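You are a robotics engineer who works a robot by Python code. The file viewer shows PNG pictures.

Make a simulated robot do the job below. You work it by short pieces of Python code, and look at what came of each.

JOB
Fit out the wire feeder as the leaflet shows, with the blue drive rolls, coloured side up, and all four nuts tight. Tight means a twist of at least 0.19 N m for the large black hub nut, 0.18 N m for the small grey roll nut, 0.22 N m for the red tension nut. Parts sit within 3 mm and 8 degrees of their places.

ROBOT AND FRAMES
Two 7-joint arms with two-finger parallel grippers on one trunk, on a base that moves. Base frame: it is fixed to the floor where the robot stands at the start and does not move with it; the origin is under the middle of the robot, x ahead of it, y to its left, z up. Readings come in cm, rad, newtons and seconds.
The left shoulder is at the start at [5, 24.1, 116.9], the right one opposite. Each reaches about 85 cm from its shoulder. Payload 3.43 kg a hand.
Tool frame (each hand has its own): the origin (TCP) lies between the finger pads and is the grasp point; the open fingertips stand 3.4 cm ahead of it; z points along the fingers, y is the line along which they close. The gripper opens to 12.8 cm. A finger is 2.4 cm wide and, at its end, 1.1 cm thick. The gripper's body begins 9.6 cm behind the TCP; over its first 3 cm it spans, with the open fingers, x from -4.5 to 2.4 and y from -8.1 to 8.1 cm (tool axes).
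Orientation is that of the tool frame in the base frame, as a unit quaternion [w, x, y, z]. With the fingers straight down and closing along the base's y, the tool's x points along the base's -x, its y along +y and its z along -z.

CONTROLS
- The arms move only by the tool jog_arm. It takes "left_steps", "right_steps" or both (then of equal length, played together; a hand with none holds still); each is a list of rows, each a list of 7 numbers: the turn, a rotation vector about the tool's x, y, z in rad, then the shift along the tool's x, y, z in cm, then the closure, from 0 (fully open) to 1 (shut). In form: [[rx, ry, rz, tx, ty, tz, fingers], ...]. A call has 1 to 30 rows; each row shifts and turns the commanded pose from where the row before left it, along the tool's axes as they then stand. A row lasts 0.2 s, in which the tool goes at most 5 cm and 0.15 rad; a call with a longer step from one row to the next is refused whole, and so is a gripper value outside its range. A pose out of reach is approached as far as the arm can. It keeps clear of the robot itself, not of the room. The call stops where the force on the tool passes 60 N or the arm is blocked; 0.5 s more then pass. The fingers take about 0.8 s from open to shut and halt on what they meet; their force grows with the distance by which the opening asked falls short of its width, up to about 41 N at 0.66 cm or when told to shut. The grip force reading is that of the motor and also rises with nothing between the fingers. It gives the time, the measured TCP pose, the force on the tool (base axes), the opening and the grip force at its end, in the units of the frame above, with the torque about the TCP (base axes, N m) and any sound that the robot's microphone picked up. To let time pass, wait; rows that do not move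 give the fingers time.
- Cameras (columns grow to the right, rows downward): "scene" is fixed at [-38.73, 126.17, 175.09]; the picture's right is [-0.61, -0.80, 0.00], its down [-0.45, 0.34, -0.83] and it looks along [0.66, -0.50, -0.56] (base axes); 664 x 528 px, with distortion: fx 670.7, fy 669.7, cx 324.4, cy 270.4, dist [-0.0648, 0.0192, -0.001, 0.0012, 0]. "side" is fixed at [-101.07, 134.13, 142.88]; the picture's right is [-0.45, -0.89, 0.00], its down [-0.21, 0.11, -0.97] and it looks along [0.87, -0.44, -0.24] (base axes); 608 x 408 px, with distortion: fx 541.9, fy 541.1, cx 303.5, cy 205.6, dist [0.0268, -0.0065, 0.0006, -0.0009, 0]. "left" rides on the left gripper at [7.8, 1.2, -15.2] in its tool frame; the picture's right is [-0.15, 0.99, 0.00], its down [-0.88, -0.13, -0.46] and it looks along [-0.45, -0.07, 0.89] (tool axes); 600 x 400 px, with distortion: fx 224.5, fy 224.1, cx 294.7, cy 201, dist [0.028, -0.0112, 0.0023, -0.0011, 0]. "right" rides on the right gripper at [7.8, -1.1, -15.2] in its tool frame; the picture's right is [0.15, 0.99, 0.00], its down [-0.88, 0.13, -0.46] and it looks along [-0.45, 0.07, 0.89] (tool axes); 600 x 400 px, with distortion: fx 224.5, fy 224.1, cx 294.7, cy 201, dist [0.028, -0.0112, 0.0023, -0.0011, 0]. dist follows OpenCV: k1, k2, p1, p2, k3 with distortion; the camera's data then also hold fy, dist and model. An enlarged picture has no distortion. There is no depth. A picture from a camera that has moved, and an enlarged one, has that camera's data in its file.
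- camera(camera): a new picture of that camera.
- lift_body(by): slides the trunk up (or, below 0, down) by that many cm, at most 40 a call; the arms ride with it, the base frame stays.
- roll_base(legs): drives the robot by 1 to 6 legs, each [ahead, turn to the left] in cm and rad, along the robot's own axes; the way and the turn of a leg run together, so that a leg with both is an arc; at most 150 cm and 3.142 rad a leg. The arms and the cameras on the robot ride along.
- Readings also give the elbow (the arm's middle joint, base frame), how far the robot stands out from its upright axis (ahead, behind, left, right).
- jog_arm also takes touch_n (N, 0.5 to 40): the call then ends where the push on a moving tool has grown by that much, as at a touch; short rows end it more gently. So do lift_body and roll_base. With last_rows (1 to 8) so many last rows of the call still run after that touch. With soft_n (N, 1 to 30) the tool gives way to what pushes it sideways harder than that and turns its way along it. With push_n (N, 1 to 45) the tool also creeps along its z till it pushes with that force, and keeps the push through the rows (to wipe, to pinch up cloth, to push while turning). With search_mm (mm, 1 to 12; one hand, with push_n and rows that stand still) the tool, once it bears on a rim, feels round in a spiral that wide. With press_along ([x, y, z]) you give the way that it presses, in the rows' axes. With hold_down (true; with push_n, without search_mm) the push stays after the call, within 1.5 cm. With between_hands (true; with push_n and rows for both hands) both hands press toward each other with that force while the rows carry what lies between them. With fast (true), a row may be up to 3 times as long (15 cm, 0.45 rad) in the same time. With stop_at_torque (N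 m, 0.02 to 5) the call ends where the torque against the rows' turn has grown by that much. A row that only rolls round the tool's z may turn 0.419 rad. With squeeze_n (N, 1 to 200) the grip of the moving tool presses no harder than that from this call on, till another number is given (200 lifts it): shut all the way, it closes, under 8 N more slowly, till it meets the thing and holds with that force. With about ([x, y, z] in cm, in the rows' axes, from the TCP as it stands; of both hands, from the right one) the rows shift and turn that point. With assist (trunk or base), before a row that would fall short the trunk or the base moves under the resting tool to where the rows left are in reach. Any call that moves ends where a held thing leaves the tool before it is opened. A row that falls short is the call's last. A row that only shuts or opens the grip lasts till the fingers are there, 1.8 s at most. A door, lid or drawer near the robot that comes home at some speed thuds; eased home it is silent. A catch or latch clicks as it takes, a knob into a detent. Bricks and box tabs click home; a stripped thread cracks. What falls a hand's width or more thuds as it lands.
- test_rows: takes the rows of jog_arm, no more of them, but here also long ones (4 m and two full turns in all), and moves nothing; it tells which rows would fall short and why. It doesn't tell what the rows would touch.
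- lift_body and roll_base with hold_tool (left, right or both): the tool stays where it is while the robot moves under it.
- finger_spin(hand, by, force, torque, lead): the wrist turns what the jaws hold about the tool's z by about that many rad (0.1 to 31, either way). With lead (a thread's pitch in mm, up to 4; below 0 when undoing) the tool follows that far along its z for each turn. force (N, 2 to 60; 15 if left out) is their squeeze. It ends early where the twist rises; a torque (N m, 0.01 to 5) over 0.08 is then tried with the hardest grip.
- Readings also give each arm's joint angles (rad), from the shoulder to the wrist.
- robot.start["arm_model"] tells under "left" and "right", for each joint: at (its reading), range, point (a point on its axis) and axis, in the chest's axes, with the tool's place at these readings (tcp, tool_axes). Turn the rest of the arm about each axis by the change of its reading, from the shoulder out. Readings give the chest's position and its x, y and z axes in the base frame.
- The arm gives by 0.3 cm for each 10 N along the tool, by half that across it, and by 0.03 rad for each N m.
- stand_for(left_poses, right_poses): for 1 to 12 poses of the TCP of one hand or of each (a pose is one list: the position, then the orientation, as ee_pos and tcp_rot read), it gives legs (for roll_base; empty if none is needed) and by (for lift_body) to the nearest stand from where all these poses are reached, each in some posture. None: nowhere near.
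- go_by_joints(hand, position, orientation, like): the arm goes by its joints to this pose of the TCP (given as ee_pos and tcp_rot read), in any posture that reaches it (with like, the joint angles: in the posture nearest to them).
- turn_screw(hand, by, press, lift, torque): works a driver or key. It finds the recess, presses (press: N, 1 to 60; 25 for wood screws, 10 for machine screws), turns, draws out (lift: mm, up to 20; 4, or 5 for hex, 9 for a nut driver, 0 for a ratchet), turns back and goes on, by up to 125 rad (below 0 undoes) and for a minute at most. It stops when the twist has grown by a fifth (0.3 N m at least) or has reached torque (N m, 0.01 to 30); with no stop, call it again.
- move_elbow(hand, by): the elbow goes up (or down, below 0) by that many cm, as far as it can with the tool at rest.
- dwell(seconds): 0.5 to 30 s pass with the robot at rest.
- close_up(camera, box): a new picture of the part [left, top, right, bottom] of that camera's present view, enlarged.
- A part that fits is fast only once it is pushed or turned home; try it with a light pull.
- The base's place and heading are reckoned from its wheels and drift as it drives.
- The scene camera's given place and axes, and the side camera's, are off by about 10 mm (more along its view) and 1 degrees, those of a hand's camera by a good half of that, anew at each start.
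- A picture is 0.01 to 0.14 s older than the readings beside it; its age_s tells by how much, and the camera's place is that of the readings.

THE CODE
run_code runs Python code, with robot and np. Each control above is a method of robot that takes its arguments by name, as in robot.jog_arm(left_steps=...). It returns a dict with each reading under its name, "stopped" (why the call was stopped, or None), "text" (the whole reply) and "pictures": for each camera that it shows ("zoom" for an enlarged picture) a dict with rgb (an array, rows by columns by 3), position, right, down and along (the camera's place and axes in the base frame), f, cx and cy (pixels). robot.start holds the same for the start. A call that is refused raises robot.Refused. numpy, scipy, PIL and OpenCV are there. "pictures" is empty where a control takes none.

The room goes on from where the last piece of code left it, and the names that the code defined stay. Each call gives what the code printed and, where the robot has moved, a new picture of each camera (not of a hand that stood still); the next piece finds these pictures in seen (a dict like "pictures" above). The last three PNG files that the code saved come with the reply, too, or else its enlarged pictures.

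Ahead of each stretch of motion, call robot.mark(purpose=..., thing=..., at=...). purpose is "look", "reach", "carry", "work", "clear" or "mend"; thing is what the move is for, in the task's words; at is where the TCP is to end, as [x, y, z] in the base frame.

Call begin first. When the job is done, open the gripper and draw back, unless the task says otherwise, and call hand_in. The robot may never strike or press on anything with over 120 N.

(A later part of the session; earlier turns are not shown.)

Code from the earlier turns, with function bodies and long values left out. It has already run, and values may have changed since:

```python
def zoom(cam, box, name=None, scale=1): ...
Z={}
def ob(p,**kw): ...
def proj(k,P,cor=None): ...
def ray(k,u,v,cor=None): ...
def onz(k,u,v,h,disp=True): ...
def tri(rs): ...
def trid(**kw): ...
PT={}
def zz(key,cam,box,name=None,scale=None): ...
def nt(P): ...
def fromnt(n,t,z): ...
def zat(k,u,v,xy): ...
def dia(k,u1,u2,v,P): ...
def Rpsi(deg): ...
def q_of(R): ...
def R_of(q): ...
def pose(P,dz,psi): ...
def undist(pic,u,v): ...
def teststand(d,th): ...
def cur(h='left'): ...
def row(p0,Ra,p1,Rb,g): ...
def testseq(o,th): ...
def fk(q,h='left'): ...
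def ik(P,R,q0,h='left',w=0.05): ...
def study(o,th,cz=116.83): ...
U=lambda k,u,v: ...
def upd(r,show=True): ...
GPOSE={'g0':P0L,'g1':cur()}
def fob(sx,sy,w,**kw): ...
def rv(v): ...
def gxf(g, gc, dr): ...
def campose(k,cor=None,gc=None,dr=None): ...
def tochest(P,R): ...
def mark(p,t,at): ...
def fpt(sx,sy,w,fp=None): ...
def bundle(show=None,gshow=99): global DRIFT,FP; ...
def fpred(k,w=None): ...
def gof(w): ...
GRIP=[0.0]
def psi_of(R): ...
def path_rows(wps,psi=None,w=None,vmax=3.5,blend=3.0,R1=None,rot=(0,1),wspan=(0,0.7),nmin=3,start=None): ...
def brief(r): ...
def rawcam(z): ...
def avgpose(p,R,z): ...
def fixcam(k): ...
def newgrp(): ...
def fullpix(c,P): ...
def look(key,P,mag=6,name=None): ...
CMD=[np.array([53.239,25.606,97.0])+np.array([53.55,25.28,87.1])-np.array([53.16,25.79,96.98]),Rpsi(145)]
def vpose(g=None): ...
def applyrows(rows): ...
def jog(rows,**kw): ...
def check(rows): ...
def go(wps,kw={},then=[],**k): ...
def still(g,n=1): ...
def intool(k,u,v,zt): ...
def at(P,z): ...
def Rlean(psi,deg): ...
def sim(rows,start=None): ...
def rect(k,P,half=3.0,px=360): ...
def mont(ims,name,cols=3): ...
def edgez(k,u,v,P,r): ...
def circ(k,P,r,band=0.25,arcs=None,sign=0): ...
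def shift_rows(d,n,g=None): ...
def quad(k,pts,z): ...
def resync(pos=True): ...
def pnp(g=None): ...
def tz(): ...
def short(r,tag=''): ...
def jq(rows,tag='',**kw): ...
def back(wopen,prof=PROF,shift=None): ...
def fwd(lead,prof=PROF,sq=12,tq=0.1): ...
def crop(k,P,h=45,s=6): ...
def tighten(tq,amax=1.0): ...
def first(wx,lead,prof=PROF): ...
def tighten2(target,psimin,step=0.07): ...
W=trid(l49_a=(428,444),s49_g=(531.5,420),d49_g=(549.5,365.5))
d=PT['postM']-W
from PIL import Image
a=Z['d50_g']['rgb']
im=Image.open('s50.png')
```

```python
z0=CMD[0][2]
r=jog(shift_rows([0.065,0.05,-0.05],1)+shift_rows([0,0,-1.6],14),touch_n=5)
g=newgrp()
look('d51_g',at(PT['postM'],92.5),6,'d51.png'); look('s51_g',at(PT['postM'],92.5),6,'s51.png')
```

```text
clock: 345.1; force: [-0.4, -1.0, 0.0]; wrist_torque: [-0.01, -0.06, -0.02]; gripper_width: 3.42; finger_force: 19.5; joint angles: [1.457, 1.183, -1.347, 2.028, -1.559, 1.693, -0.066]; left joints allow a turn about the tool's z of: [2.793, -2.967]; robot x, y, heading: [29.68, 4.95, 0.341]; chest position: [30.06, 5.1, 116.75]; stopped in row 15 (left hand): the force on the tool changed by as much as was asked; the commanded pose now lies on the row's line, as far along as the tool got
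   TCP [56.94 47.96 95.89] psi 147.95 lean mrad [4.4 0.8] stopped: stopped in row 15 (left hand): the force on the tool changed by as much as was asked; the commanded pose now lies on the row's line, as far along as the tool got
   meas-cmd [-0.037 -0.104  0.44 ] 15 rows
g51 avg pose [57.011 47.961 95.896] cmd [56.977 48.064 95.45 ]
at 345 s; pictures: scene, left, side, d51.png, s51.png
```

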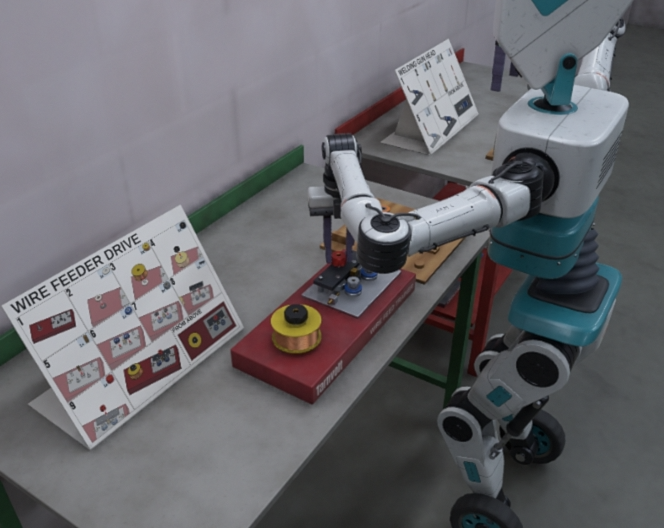

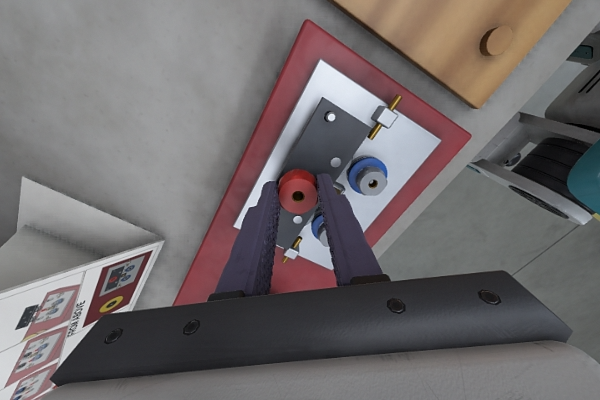

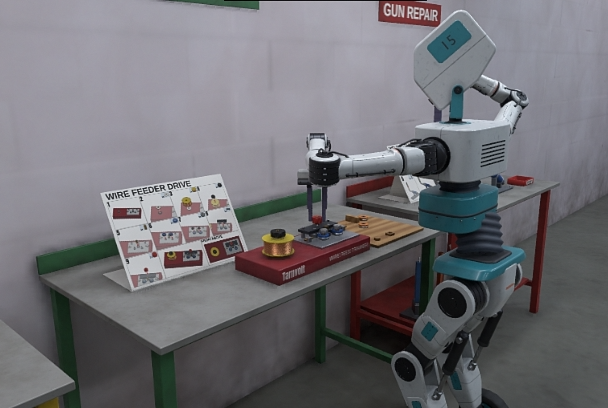

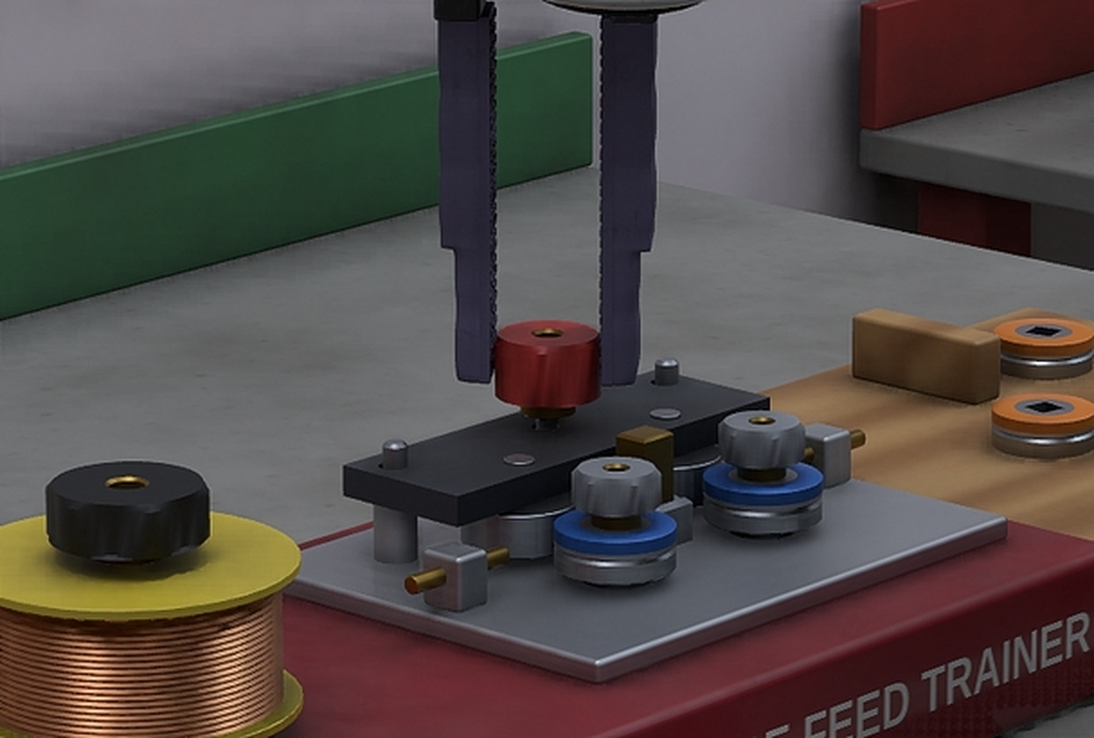

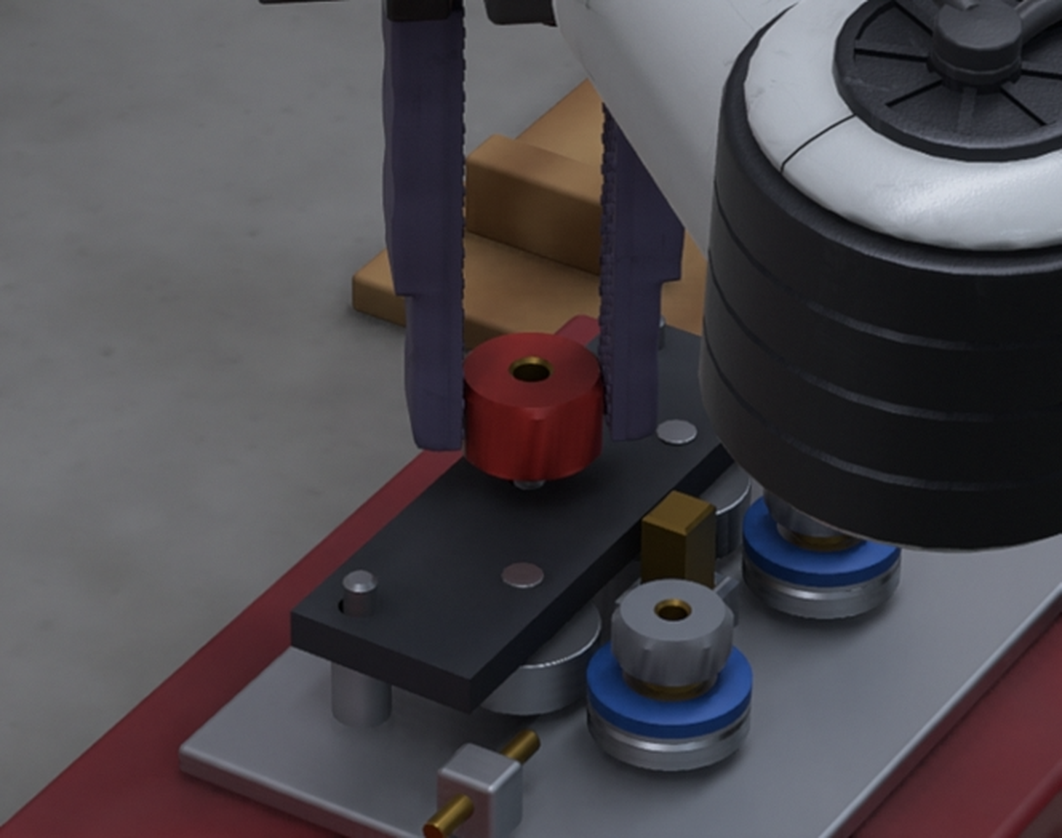

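```python
CMD[0][2]=95.87
mark('work','red tension nut',[CMD[0][0],CMD[0][1],95.4])
r=robot.finger_spin(hand='left',by=31,force=15,torque=0.32,lead=1.25)
brief(r)
g=newgrp()
look('d52_g',at(PT['postM'],92.5),6,'d52.png'); look('s52_g',at(PT['postM'],92.5),6,'s52.png')
```

```text
clock: 403.9; force: [-0.7, -0.1, 0.2]; mean force: [-0.49, 0.27, 0.08]; wrist_torque: [0.02, -0.02, 0.03]; gripper_width: 5.22; finger_force: 0.0; joint angles: [1.054, 1.091, -0.867, 2.011, -1.672, 1.887, -2.545]; robot x, y, heading: [29.69, 4.95, 0.341]; chest position: [30.07, 5.11, 116.76]; fingers rolled: 24.435; strokes: 9
   TCP [56.92 47.96 95.47] psi 6.88 lean mrad [-13.5  -8.8] stopped: None
g52 avg pose [57.037 47.973 95.473] cmd [56.977 48.064 95.87 ]
at 404 s; pictures: scene, left, side, d52.png, s52.png
```

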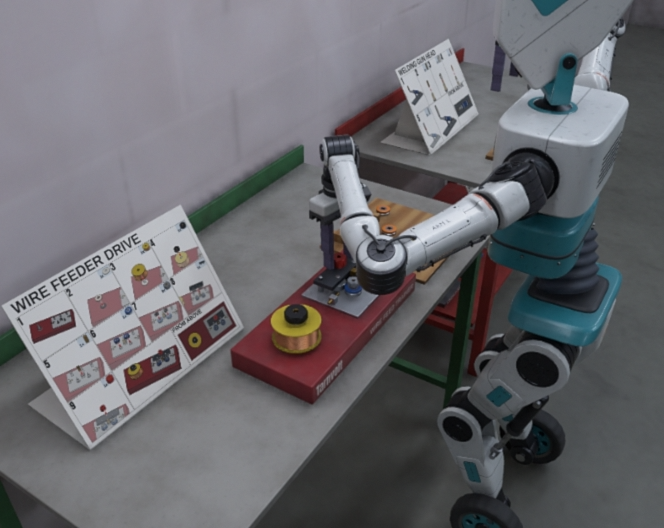

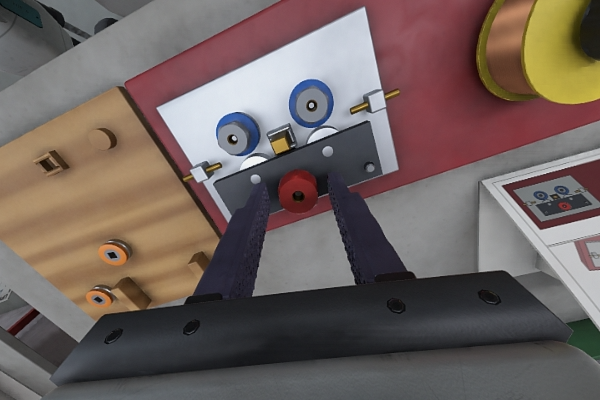

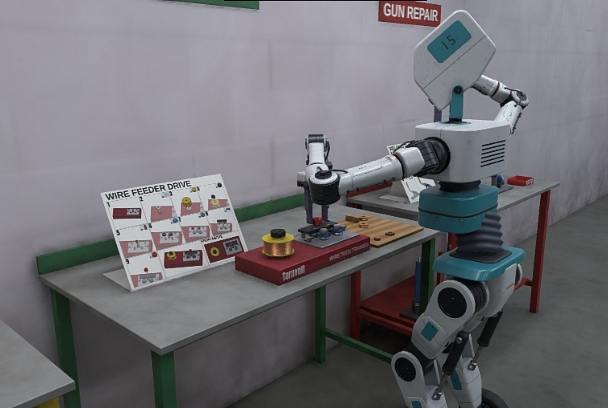

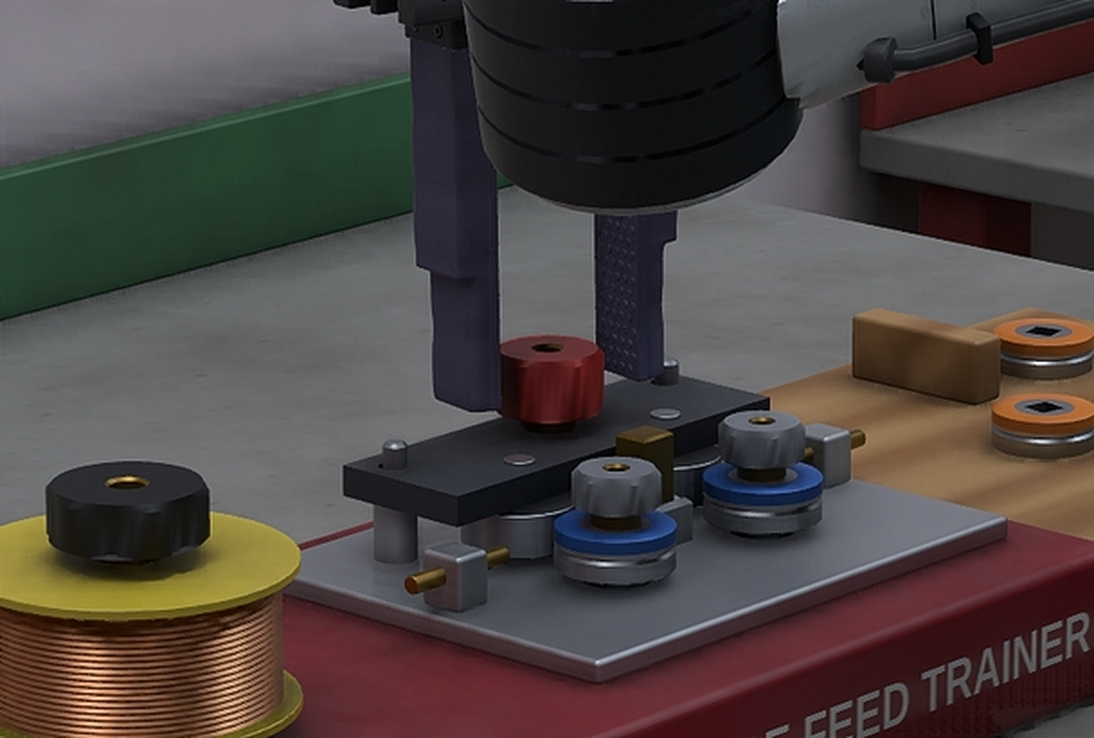

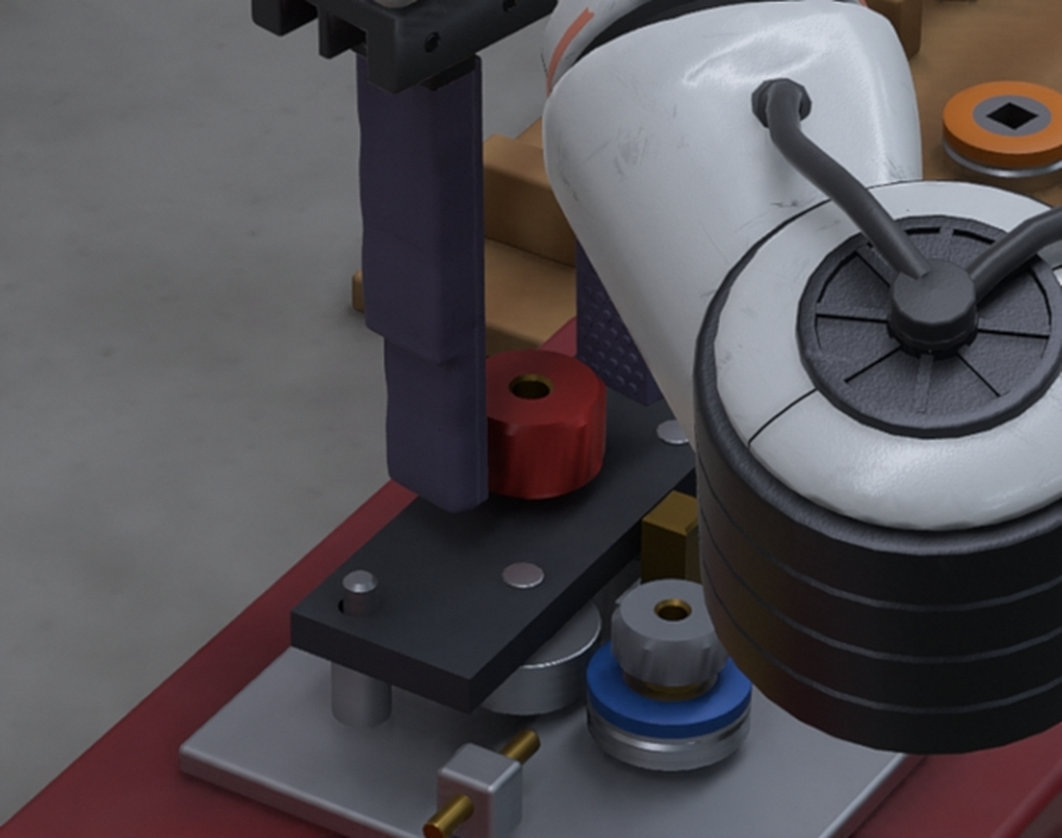

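```python
print(r['text'])
print({k:v for k,v in r.items() if k not in('text','pictures')})
print(zat('d52_g',548,347.5,PT['postM'][:2]), zat('d51_g',547,333,PT['postM'][:2]))
```

```text
clock: 403.9
left_ee_pos: [56.92, 47.96, 95.47]
left_tcp_rot: [-0.007, -0.06, 0.998, -0.004]
left_force: [-0.7, -0.1, 0.2]
left_mean force: [-0.49, 0.27, 0.08]
left_wrist_torque: [0.02, -0.02, 0.03]
left_gripper_width: 5.22
left_finger_force: 0.0
left_joint angles: [1.054, 1.091, -0.867, 2.011, -1.672, 1.887, -2.545]
left_elbow: [30.63, 59.28, 109.89]
right_ee_pos: [67.53, -16.21, 119.95]
right_tcp_rot: [0.0, -0.172, 0.985, 0.0]
right_force: [-0.3, -0.4, 0.9]
right_mean force: [0.27, 0.12, 0.07]
right_wrist_torque: [-0.01, 0.02, 0.0]
right_gripper_width: 12.8
right_finger_force: 0.0
right_joint angles: [2.861, 1.182, -2.08, 2.0, -0.845, 2.014, -2.278]
right_elbow: [56.95, -40.54, 129.43]
trunk travel left (down, up): [-33.9, 6.2]
robot x, y, heading: [29.69, 4.95, 0.341]
stands out: [45.1, 28.0, 58.1, 59.0]
chest position: [30.07, 5.11, 116.76]
chest axes: [[0.9407, 0.3393, 0.0], [-0.3393, 0.9407, 0.0], [0.0, 0.0, 1.0]]
fingers rolled: 24.435
strokes: 9
{'stopped': None, 'clock': 403.9, 'left_ee_pos': [56.92, 47.96, 95.47], 'left_tcp_rot': [-0.007, -0.06, 0.998, -0.004], 'left_force': [-0.7, -0.1, 0.2], 'left_mean force': [-0.49, 0.27, 0.08], 'left_wrist_torque': [0.02, -0.02, 0.03], 'left_gripper_width': 5.22, 'left_finger_force': 0.0, 'left_joint angles': [1.054, 1.091, -0.867, 2.011, -1.672, 1.887, -2.545], 'left_elbow': [30.63, 59.28, 109.89], 'right_ee_pos': [67.53, -16.21, 119.95], 'right_tcp_rot': [0.0, -0.172, 0.985, 0.0], 'right_force': [-0.3, -0.4, 0.9], 'right_mean force': [0.27, 0.12, 0.07], 'right_wrist_torque': [-0.01, 0.02, 0.0], 'right_gripper_width': 12.8, 'right_finger_force':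 0.0, 'right_joint angles': [2.861, 1.182, -2.08, 2.0, -0.845, 2.014, -2.278], 'right_elbow': [56.95, -40.54, 129.43], 'trunk travel left (down, up)': [-33.9, 6.2], 'robot x, y, heading': [29.69, 4.95, 0.341], 'stands out': [45.1, 28.0, 58.1, 59.0], 'chest position': [30.07, 5.11, 116.76], 'chest axes': [[0.9407, 0.3393, 0.0], [-0.3393, 0.9407, 0.0], [0.0, 0.0, 1.0]], 'fingers rolled': 24.435, 'strokes': 9}
93.37569369770952 93.85626178826965
at 404 s; pictures: none, as the robot has not moved
```

```python
mark('work','red tension nut',[CMD[0][0],CMD[0][1],95.4])
r=robot.finger_spin(hand='left',by=10,force=15,torque=0.32,lead=1.25)
brief(r)
g=newgrp()
look('d53_g',at(PT['postM'],92.5),6,'d53.png'); look('s53_g',at(PT['postM'],92.5),6,'s53.png')
```

```text
clock: 426.2; force: [-0.4, 0.1, -0.4]; mean force: [0.21, 0.3, -0.05]; wrist_torque: [-0.01, -0.03, 0.02]; gripper_width: 5.24; finger_force: 0.1; joint angles: [0.979, 1.051, -0.77, 2.009, -1.709, 1.944, 0.665]; robot x, y, heading: [29.69, 4.95, 0.341]; chest position: [30.06, 5.11, 116.76]; fingers rolled: 1.937; strokes: 4; stopped: the twist at the wrist rose to the torque asked for
   TCP [56.93 47.95 95.46] psi 190.91 lean mrad [-17.7  -3.7] stopped: the twist at the wrist rose to the torque asked for
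g53 avg pose [56.997 47.953 95.457] cmd [56.977 48.064 95.87 ]
at 426 s; pictures: scene, left, side, d53.png, s53.png
```

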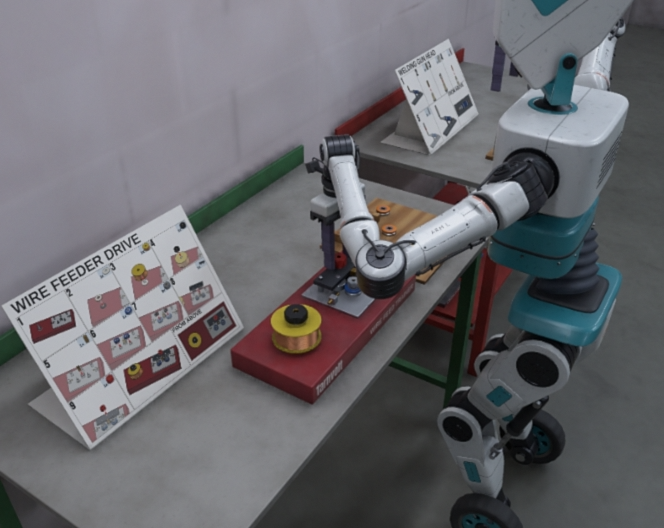

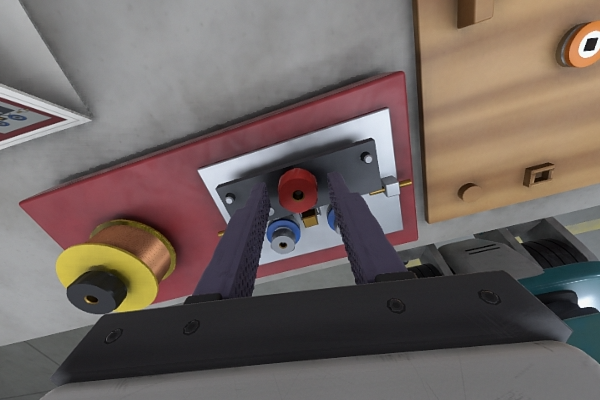

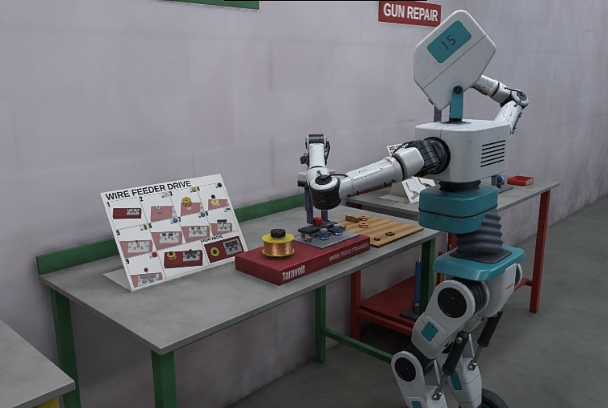

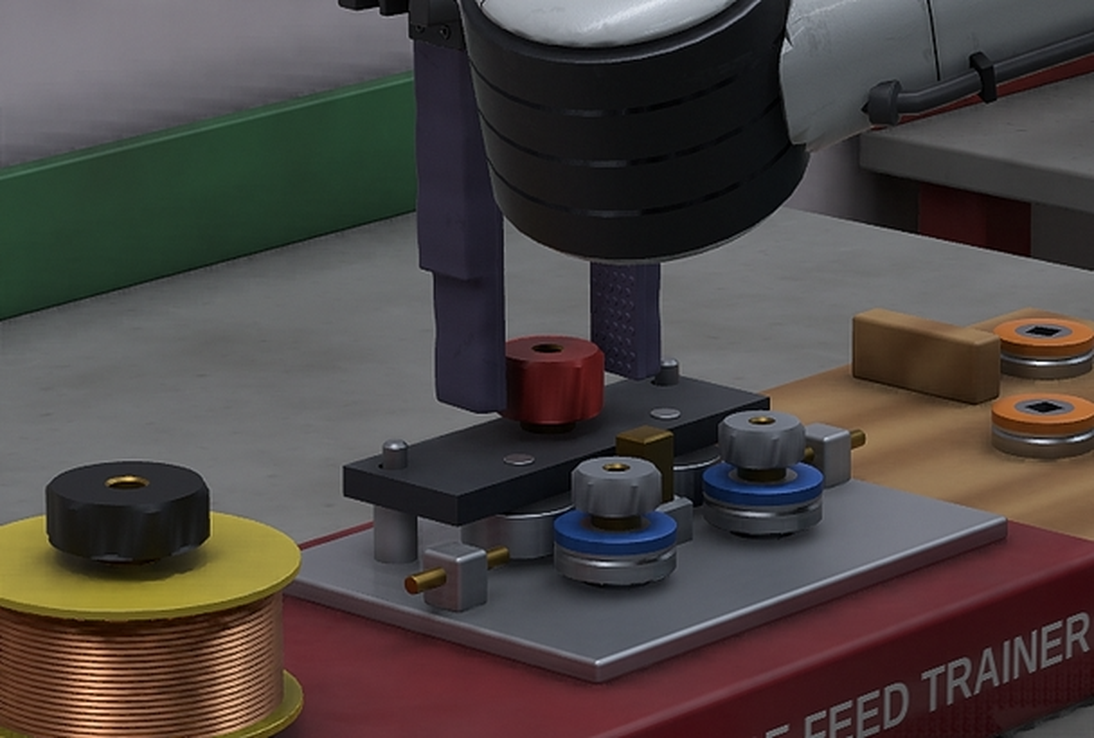

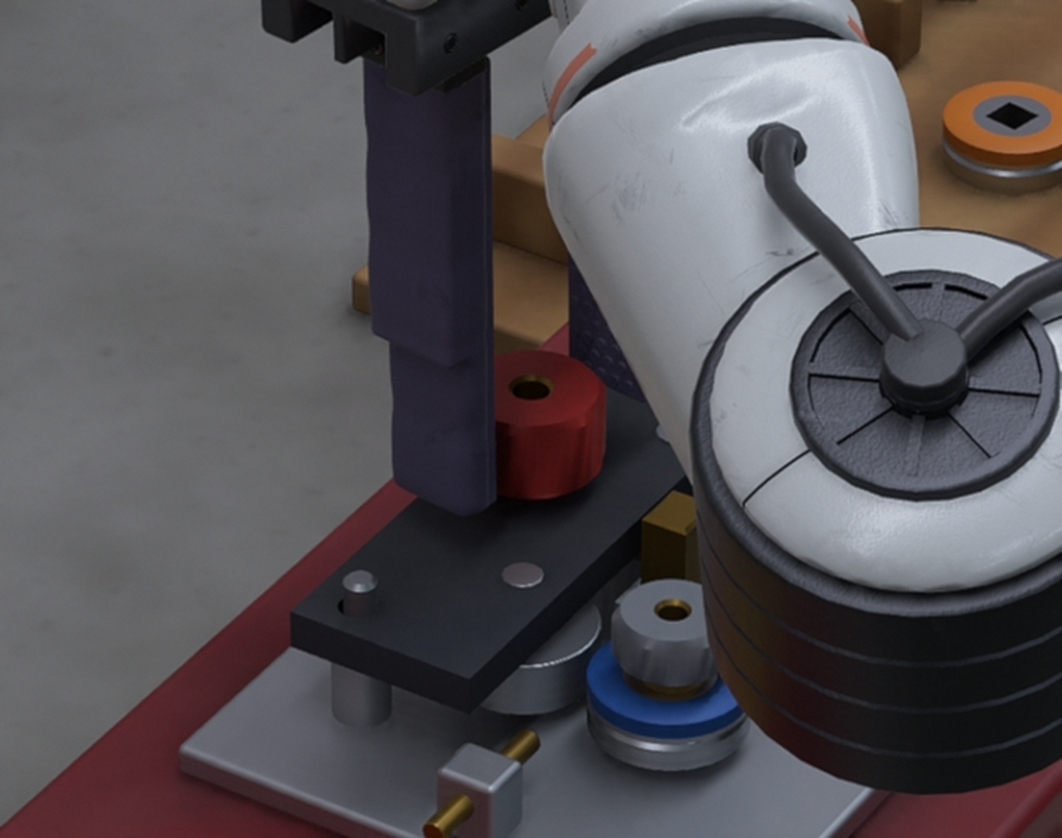

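```python
print(zat('d53_g',548,348.3,PT['postM'][:2]))
CMD[0]=GPOSE[g][0].copy(); CMD[1]=GPOSE[g][1].copy(); GRIP[0]=gof(5.24)
print(CMD,GRIP, r['left_elbow'])
print({k:np.round(v,2) for k,v in PT.items()})
```

```text
93.34916504539228
[array([56.997, 47.953, 95.457]), array([[ 0.982,  0.189, -0.018],
       [ 0.189, -0.982, -0.004],
       [-0.018,  0.001, -1.   ]])] [0.590625] [31.37, 59.12, 108.59]
{'barL': array([74.67, 33.58, 86.64]), 'barM': array([76.29, 27.28, 86.63]), 'barR': array([79.02, 21.36, 86.64]), 'black': array([61.47, 28.34, 85.33]), 'blue1': array([60.37,  9.95, 84.56]), 'blue2': array([72.12, 12.41, 84.56]), 'brass': array([56.07, 17.94, 86.71]), 'grey1': array([66.75, 11.56, 84.94]), 'grey2': array([67.86, 30.46, 84.94]), 'hub': array([45.74, 67.83, 93.98]), 'or1': array([69.52, 20.82, 84.56]), 'or2': array([78.33, 15.11, 84.56]), 'plNL': array([43.45, 53.66, 87.65]), 'plNR': array([50.11, 35.  , 87.66]), 'postL': array([55.44, 54.3 , 91.5 ]), 'postM': array([57.04, 48.  , 92.51]), 'postR': array([59.79, 42.06, 91.5 ]), 'red': array([61.52, 20.56, 85.75]), 'rivL': array([73.2 , 29.88, 86.72]), 'rivR': array([75.53, 23.29, 86.73]), 'shL': array([50.23, 49.26, 90.67]), 'shR': array([52.58, 42.68, 90.67]), 'spool': array([70.74, 61.23, 86.43]), 'trayNR': array([57.99,  0.75, 83.07]), 'washer': array([53.4 , 25.45, 84.51]), 'w5': array([45.84, 67.9 , 94.81]), 'sock': array([53.18, 46.62, 89.15]), 'n13': array([45.82, 67.82, 96.15]), 'b19': array([52.93, 45.74, 90.05]), 'skA': array([52.59, 45.19, 87.78])}
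at 426 s; pictures: none, as the robot has not moved
```

```python
p=CMD[0].copy(); end=np.array([p[0]-5.5,p[1]-2.0,112.0])
mark('clear','red tension nut',end)
r=go([at(p,104),end],w=12.8,wspan=(0.1,0.9))
g=newgrp()
look('d54_g',at(PT['sock'],90.5),6,'d54.png'); look('s54_g',at(PT['sock'],90.5)+np.array([-3,9,0]),4,'s54.png'); look('l54_g',at(PT['sock'],90.5),3,'l54.png')
```

```text
clock: 428.1; force: [0.1, 0.5, -0.2]; wrist_torque: [0.0, -0.03, 0.01]; gripper_width: 12.76; finger_force: 0.0; joint angles: [1.974, 1.183, -1.377, 2.025, -1.138, 2.009, 0.803]; left joints allow a turn about the tool's z of: [3.665, -2.269]; robot x, y, heading: [29.69, 4.95, 0.341]; chest position: [30.06, 5.07, 116.72]
   TCP [ 51.45  46.07 111.94] psi 191.02 lean mrad [-17.5  -5.7] stopped: None
   meas-cmd [-0.047  0.117 -0.06 ] 7 rows
g54 avg pose [ 51.472  46.04  111.943] cmd [ 51.497  45.953 112.   ]
at 428 s; pictures: scene, left, side, d54.png, s54.png, l54.png
```

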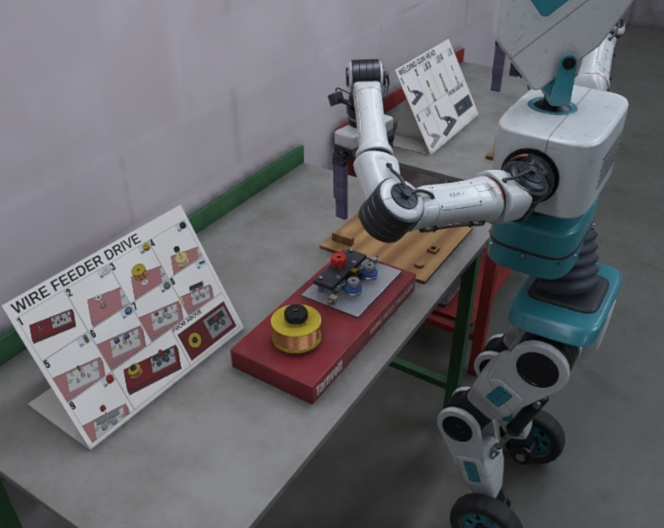

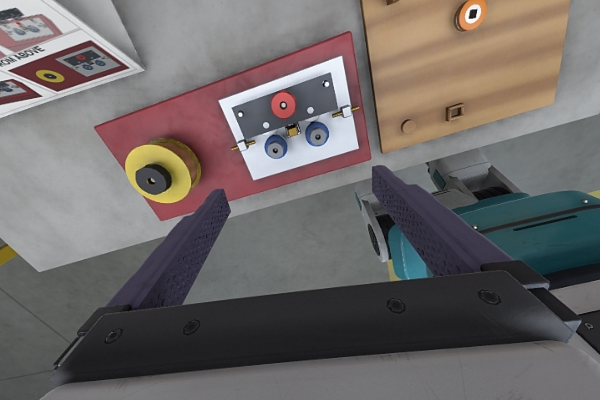

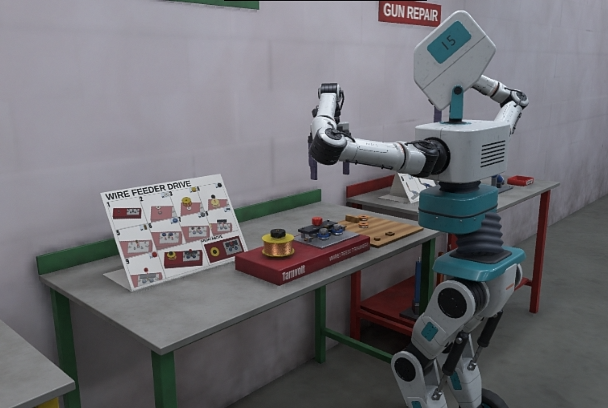

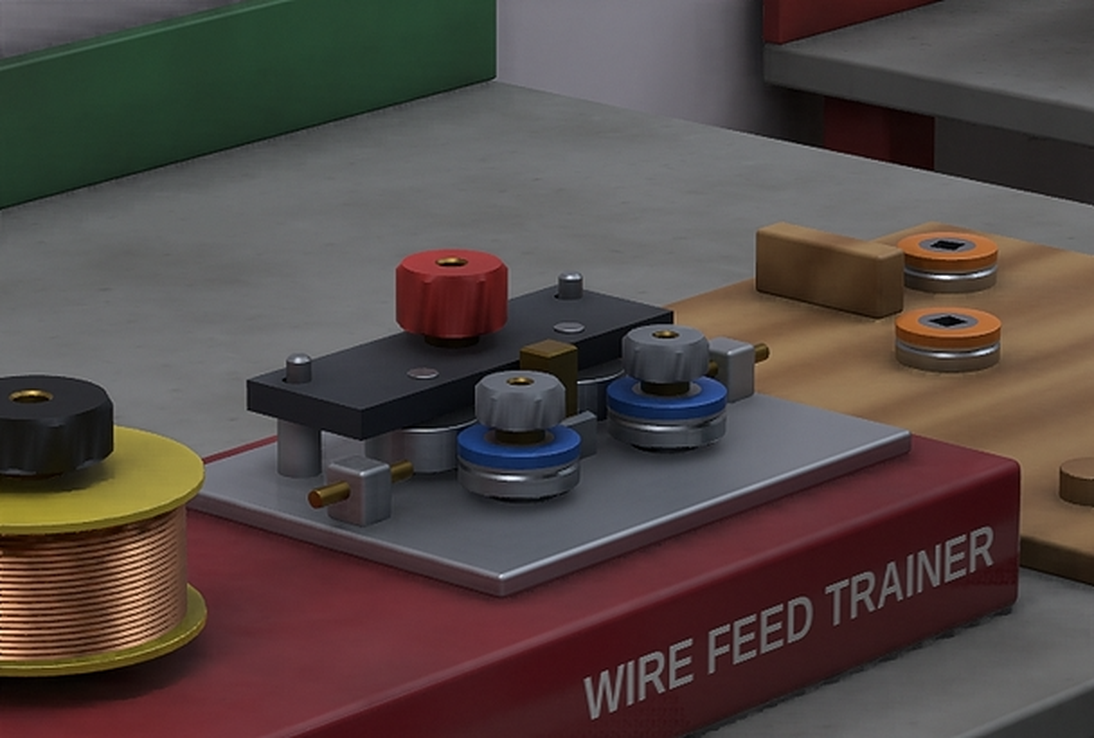

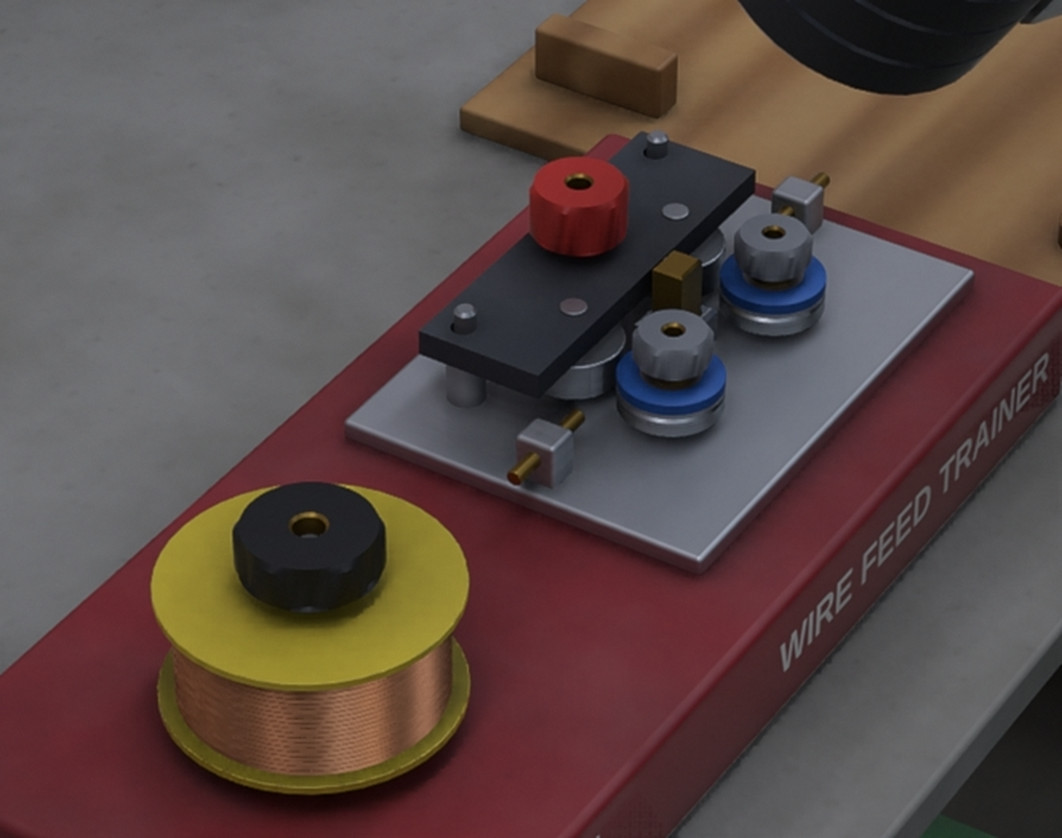

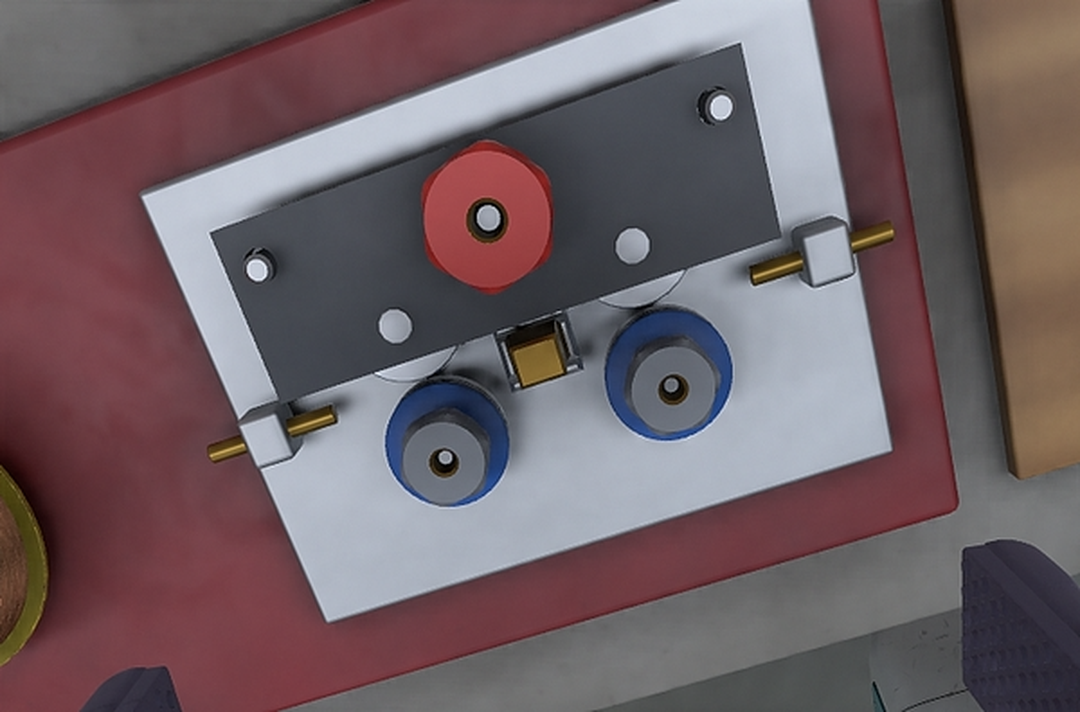

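```python
from PIL import Image
def zsave(cam,box,name,s=1.7):
    a=robot.close_up(camera=cam,box=box)['pictures']['zoom']['rgb']; im=Image.fromarray(a); im.resize((int(im.width*s),int(im.height*s)),Image.BICUBIC).save(name)
zsave('scene',[0,200,290,450],'f1.png')
zsave('left',[20,25,140,105],'f2.png')
zsave('scene',[115,295,245,398],'f3.png')
```

```text
at 428 s; pictures: f1.png, f2.png, f3.png
```

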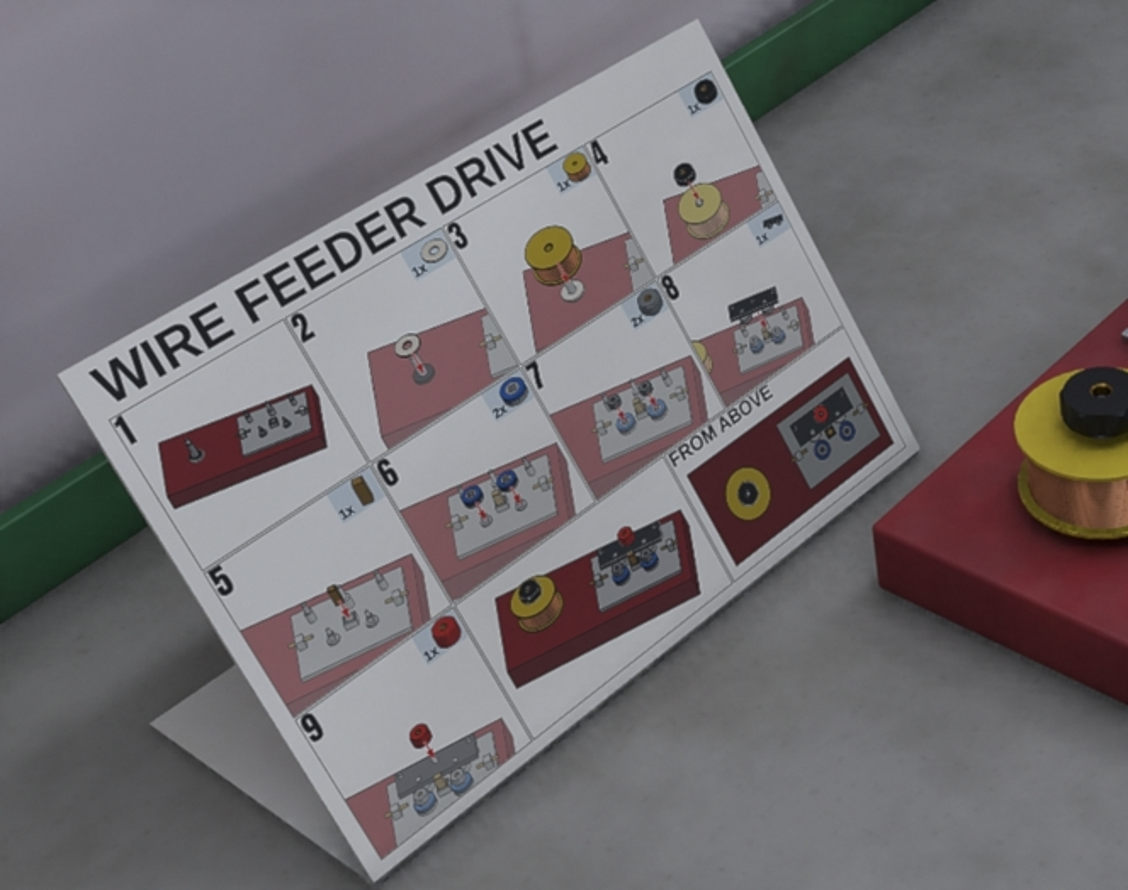

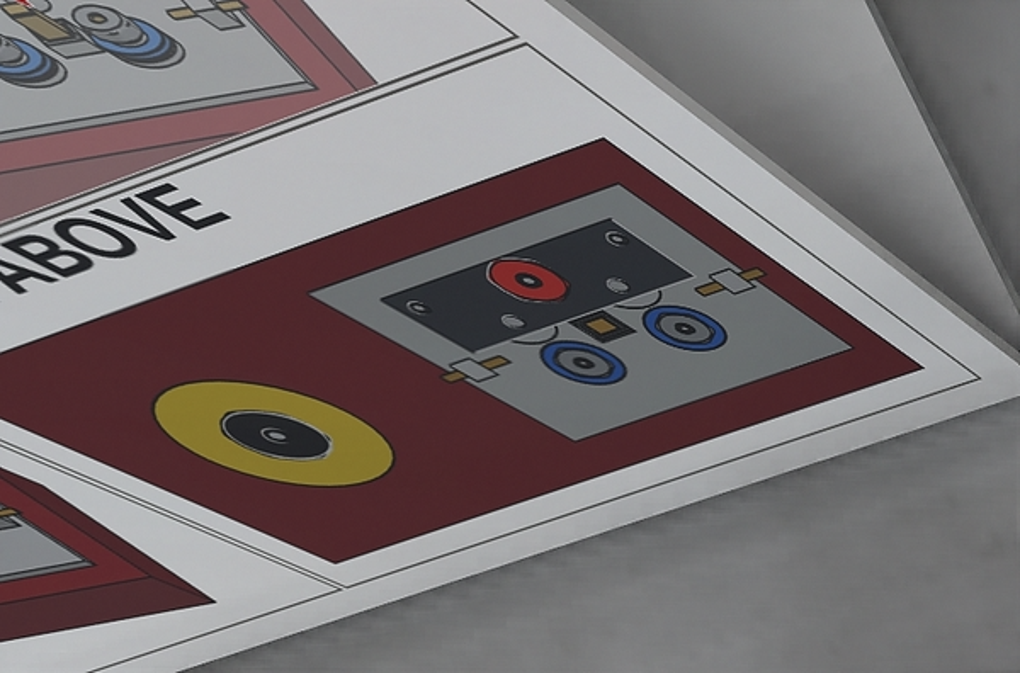

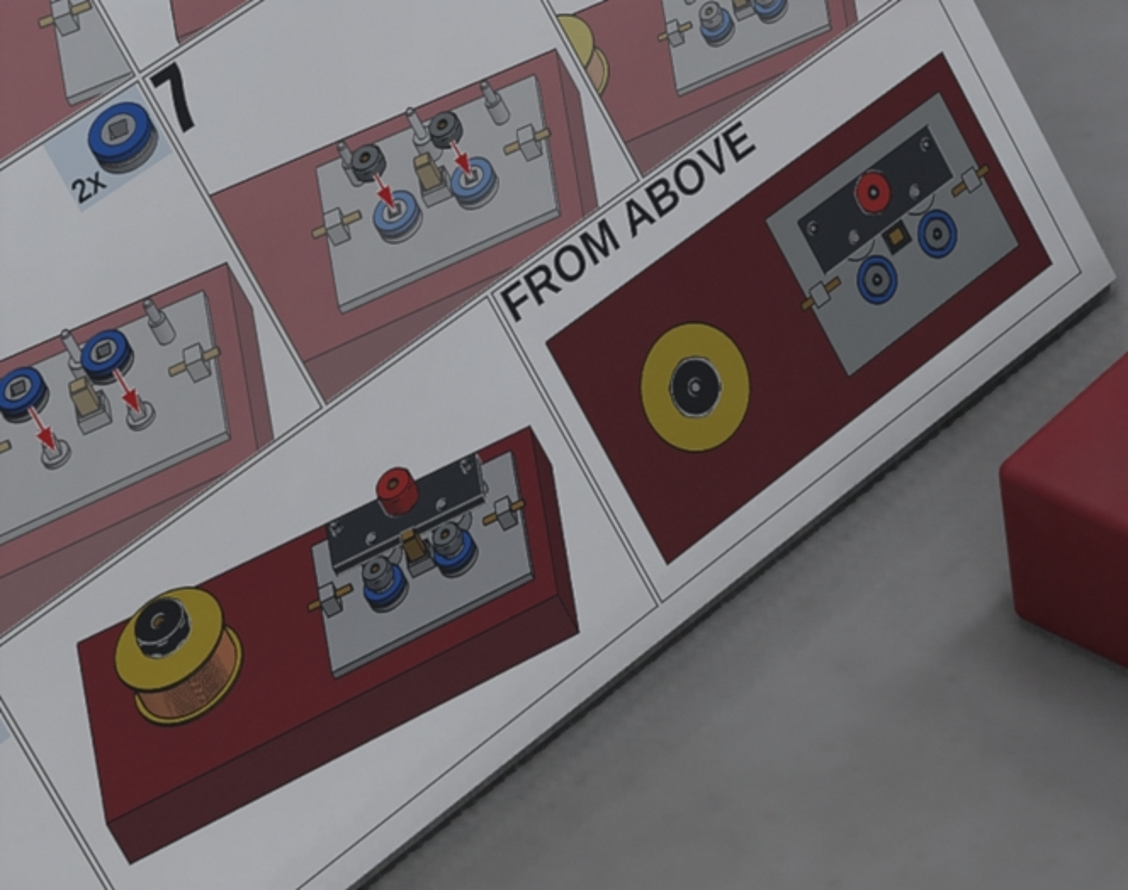

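Request:
hand_in()

```text
Handed in.
```

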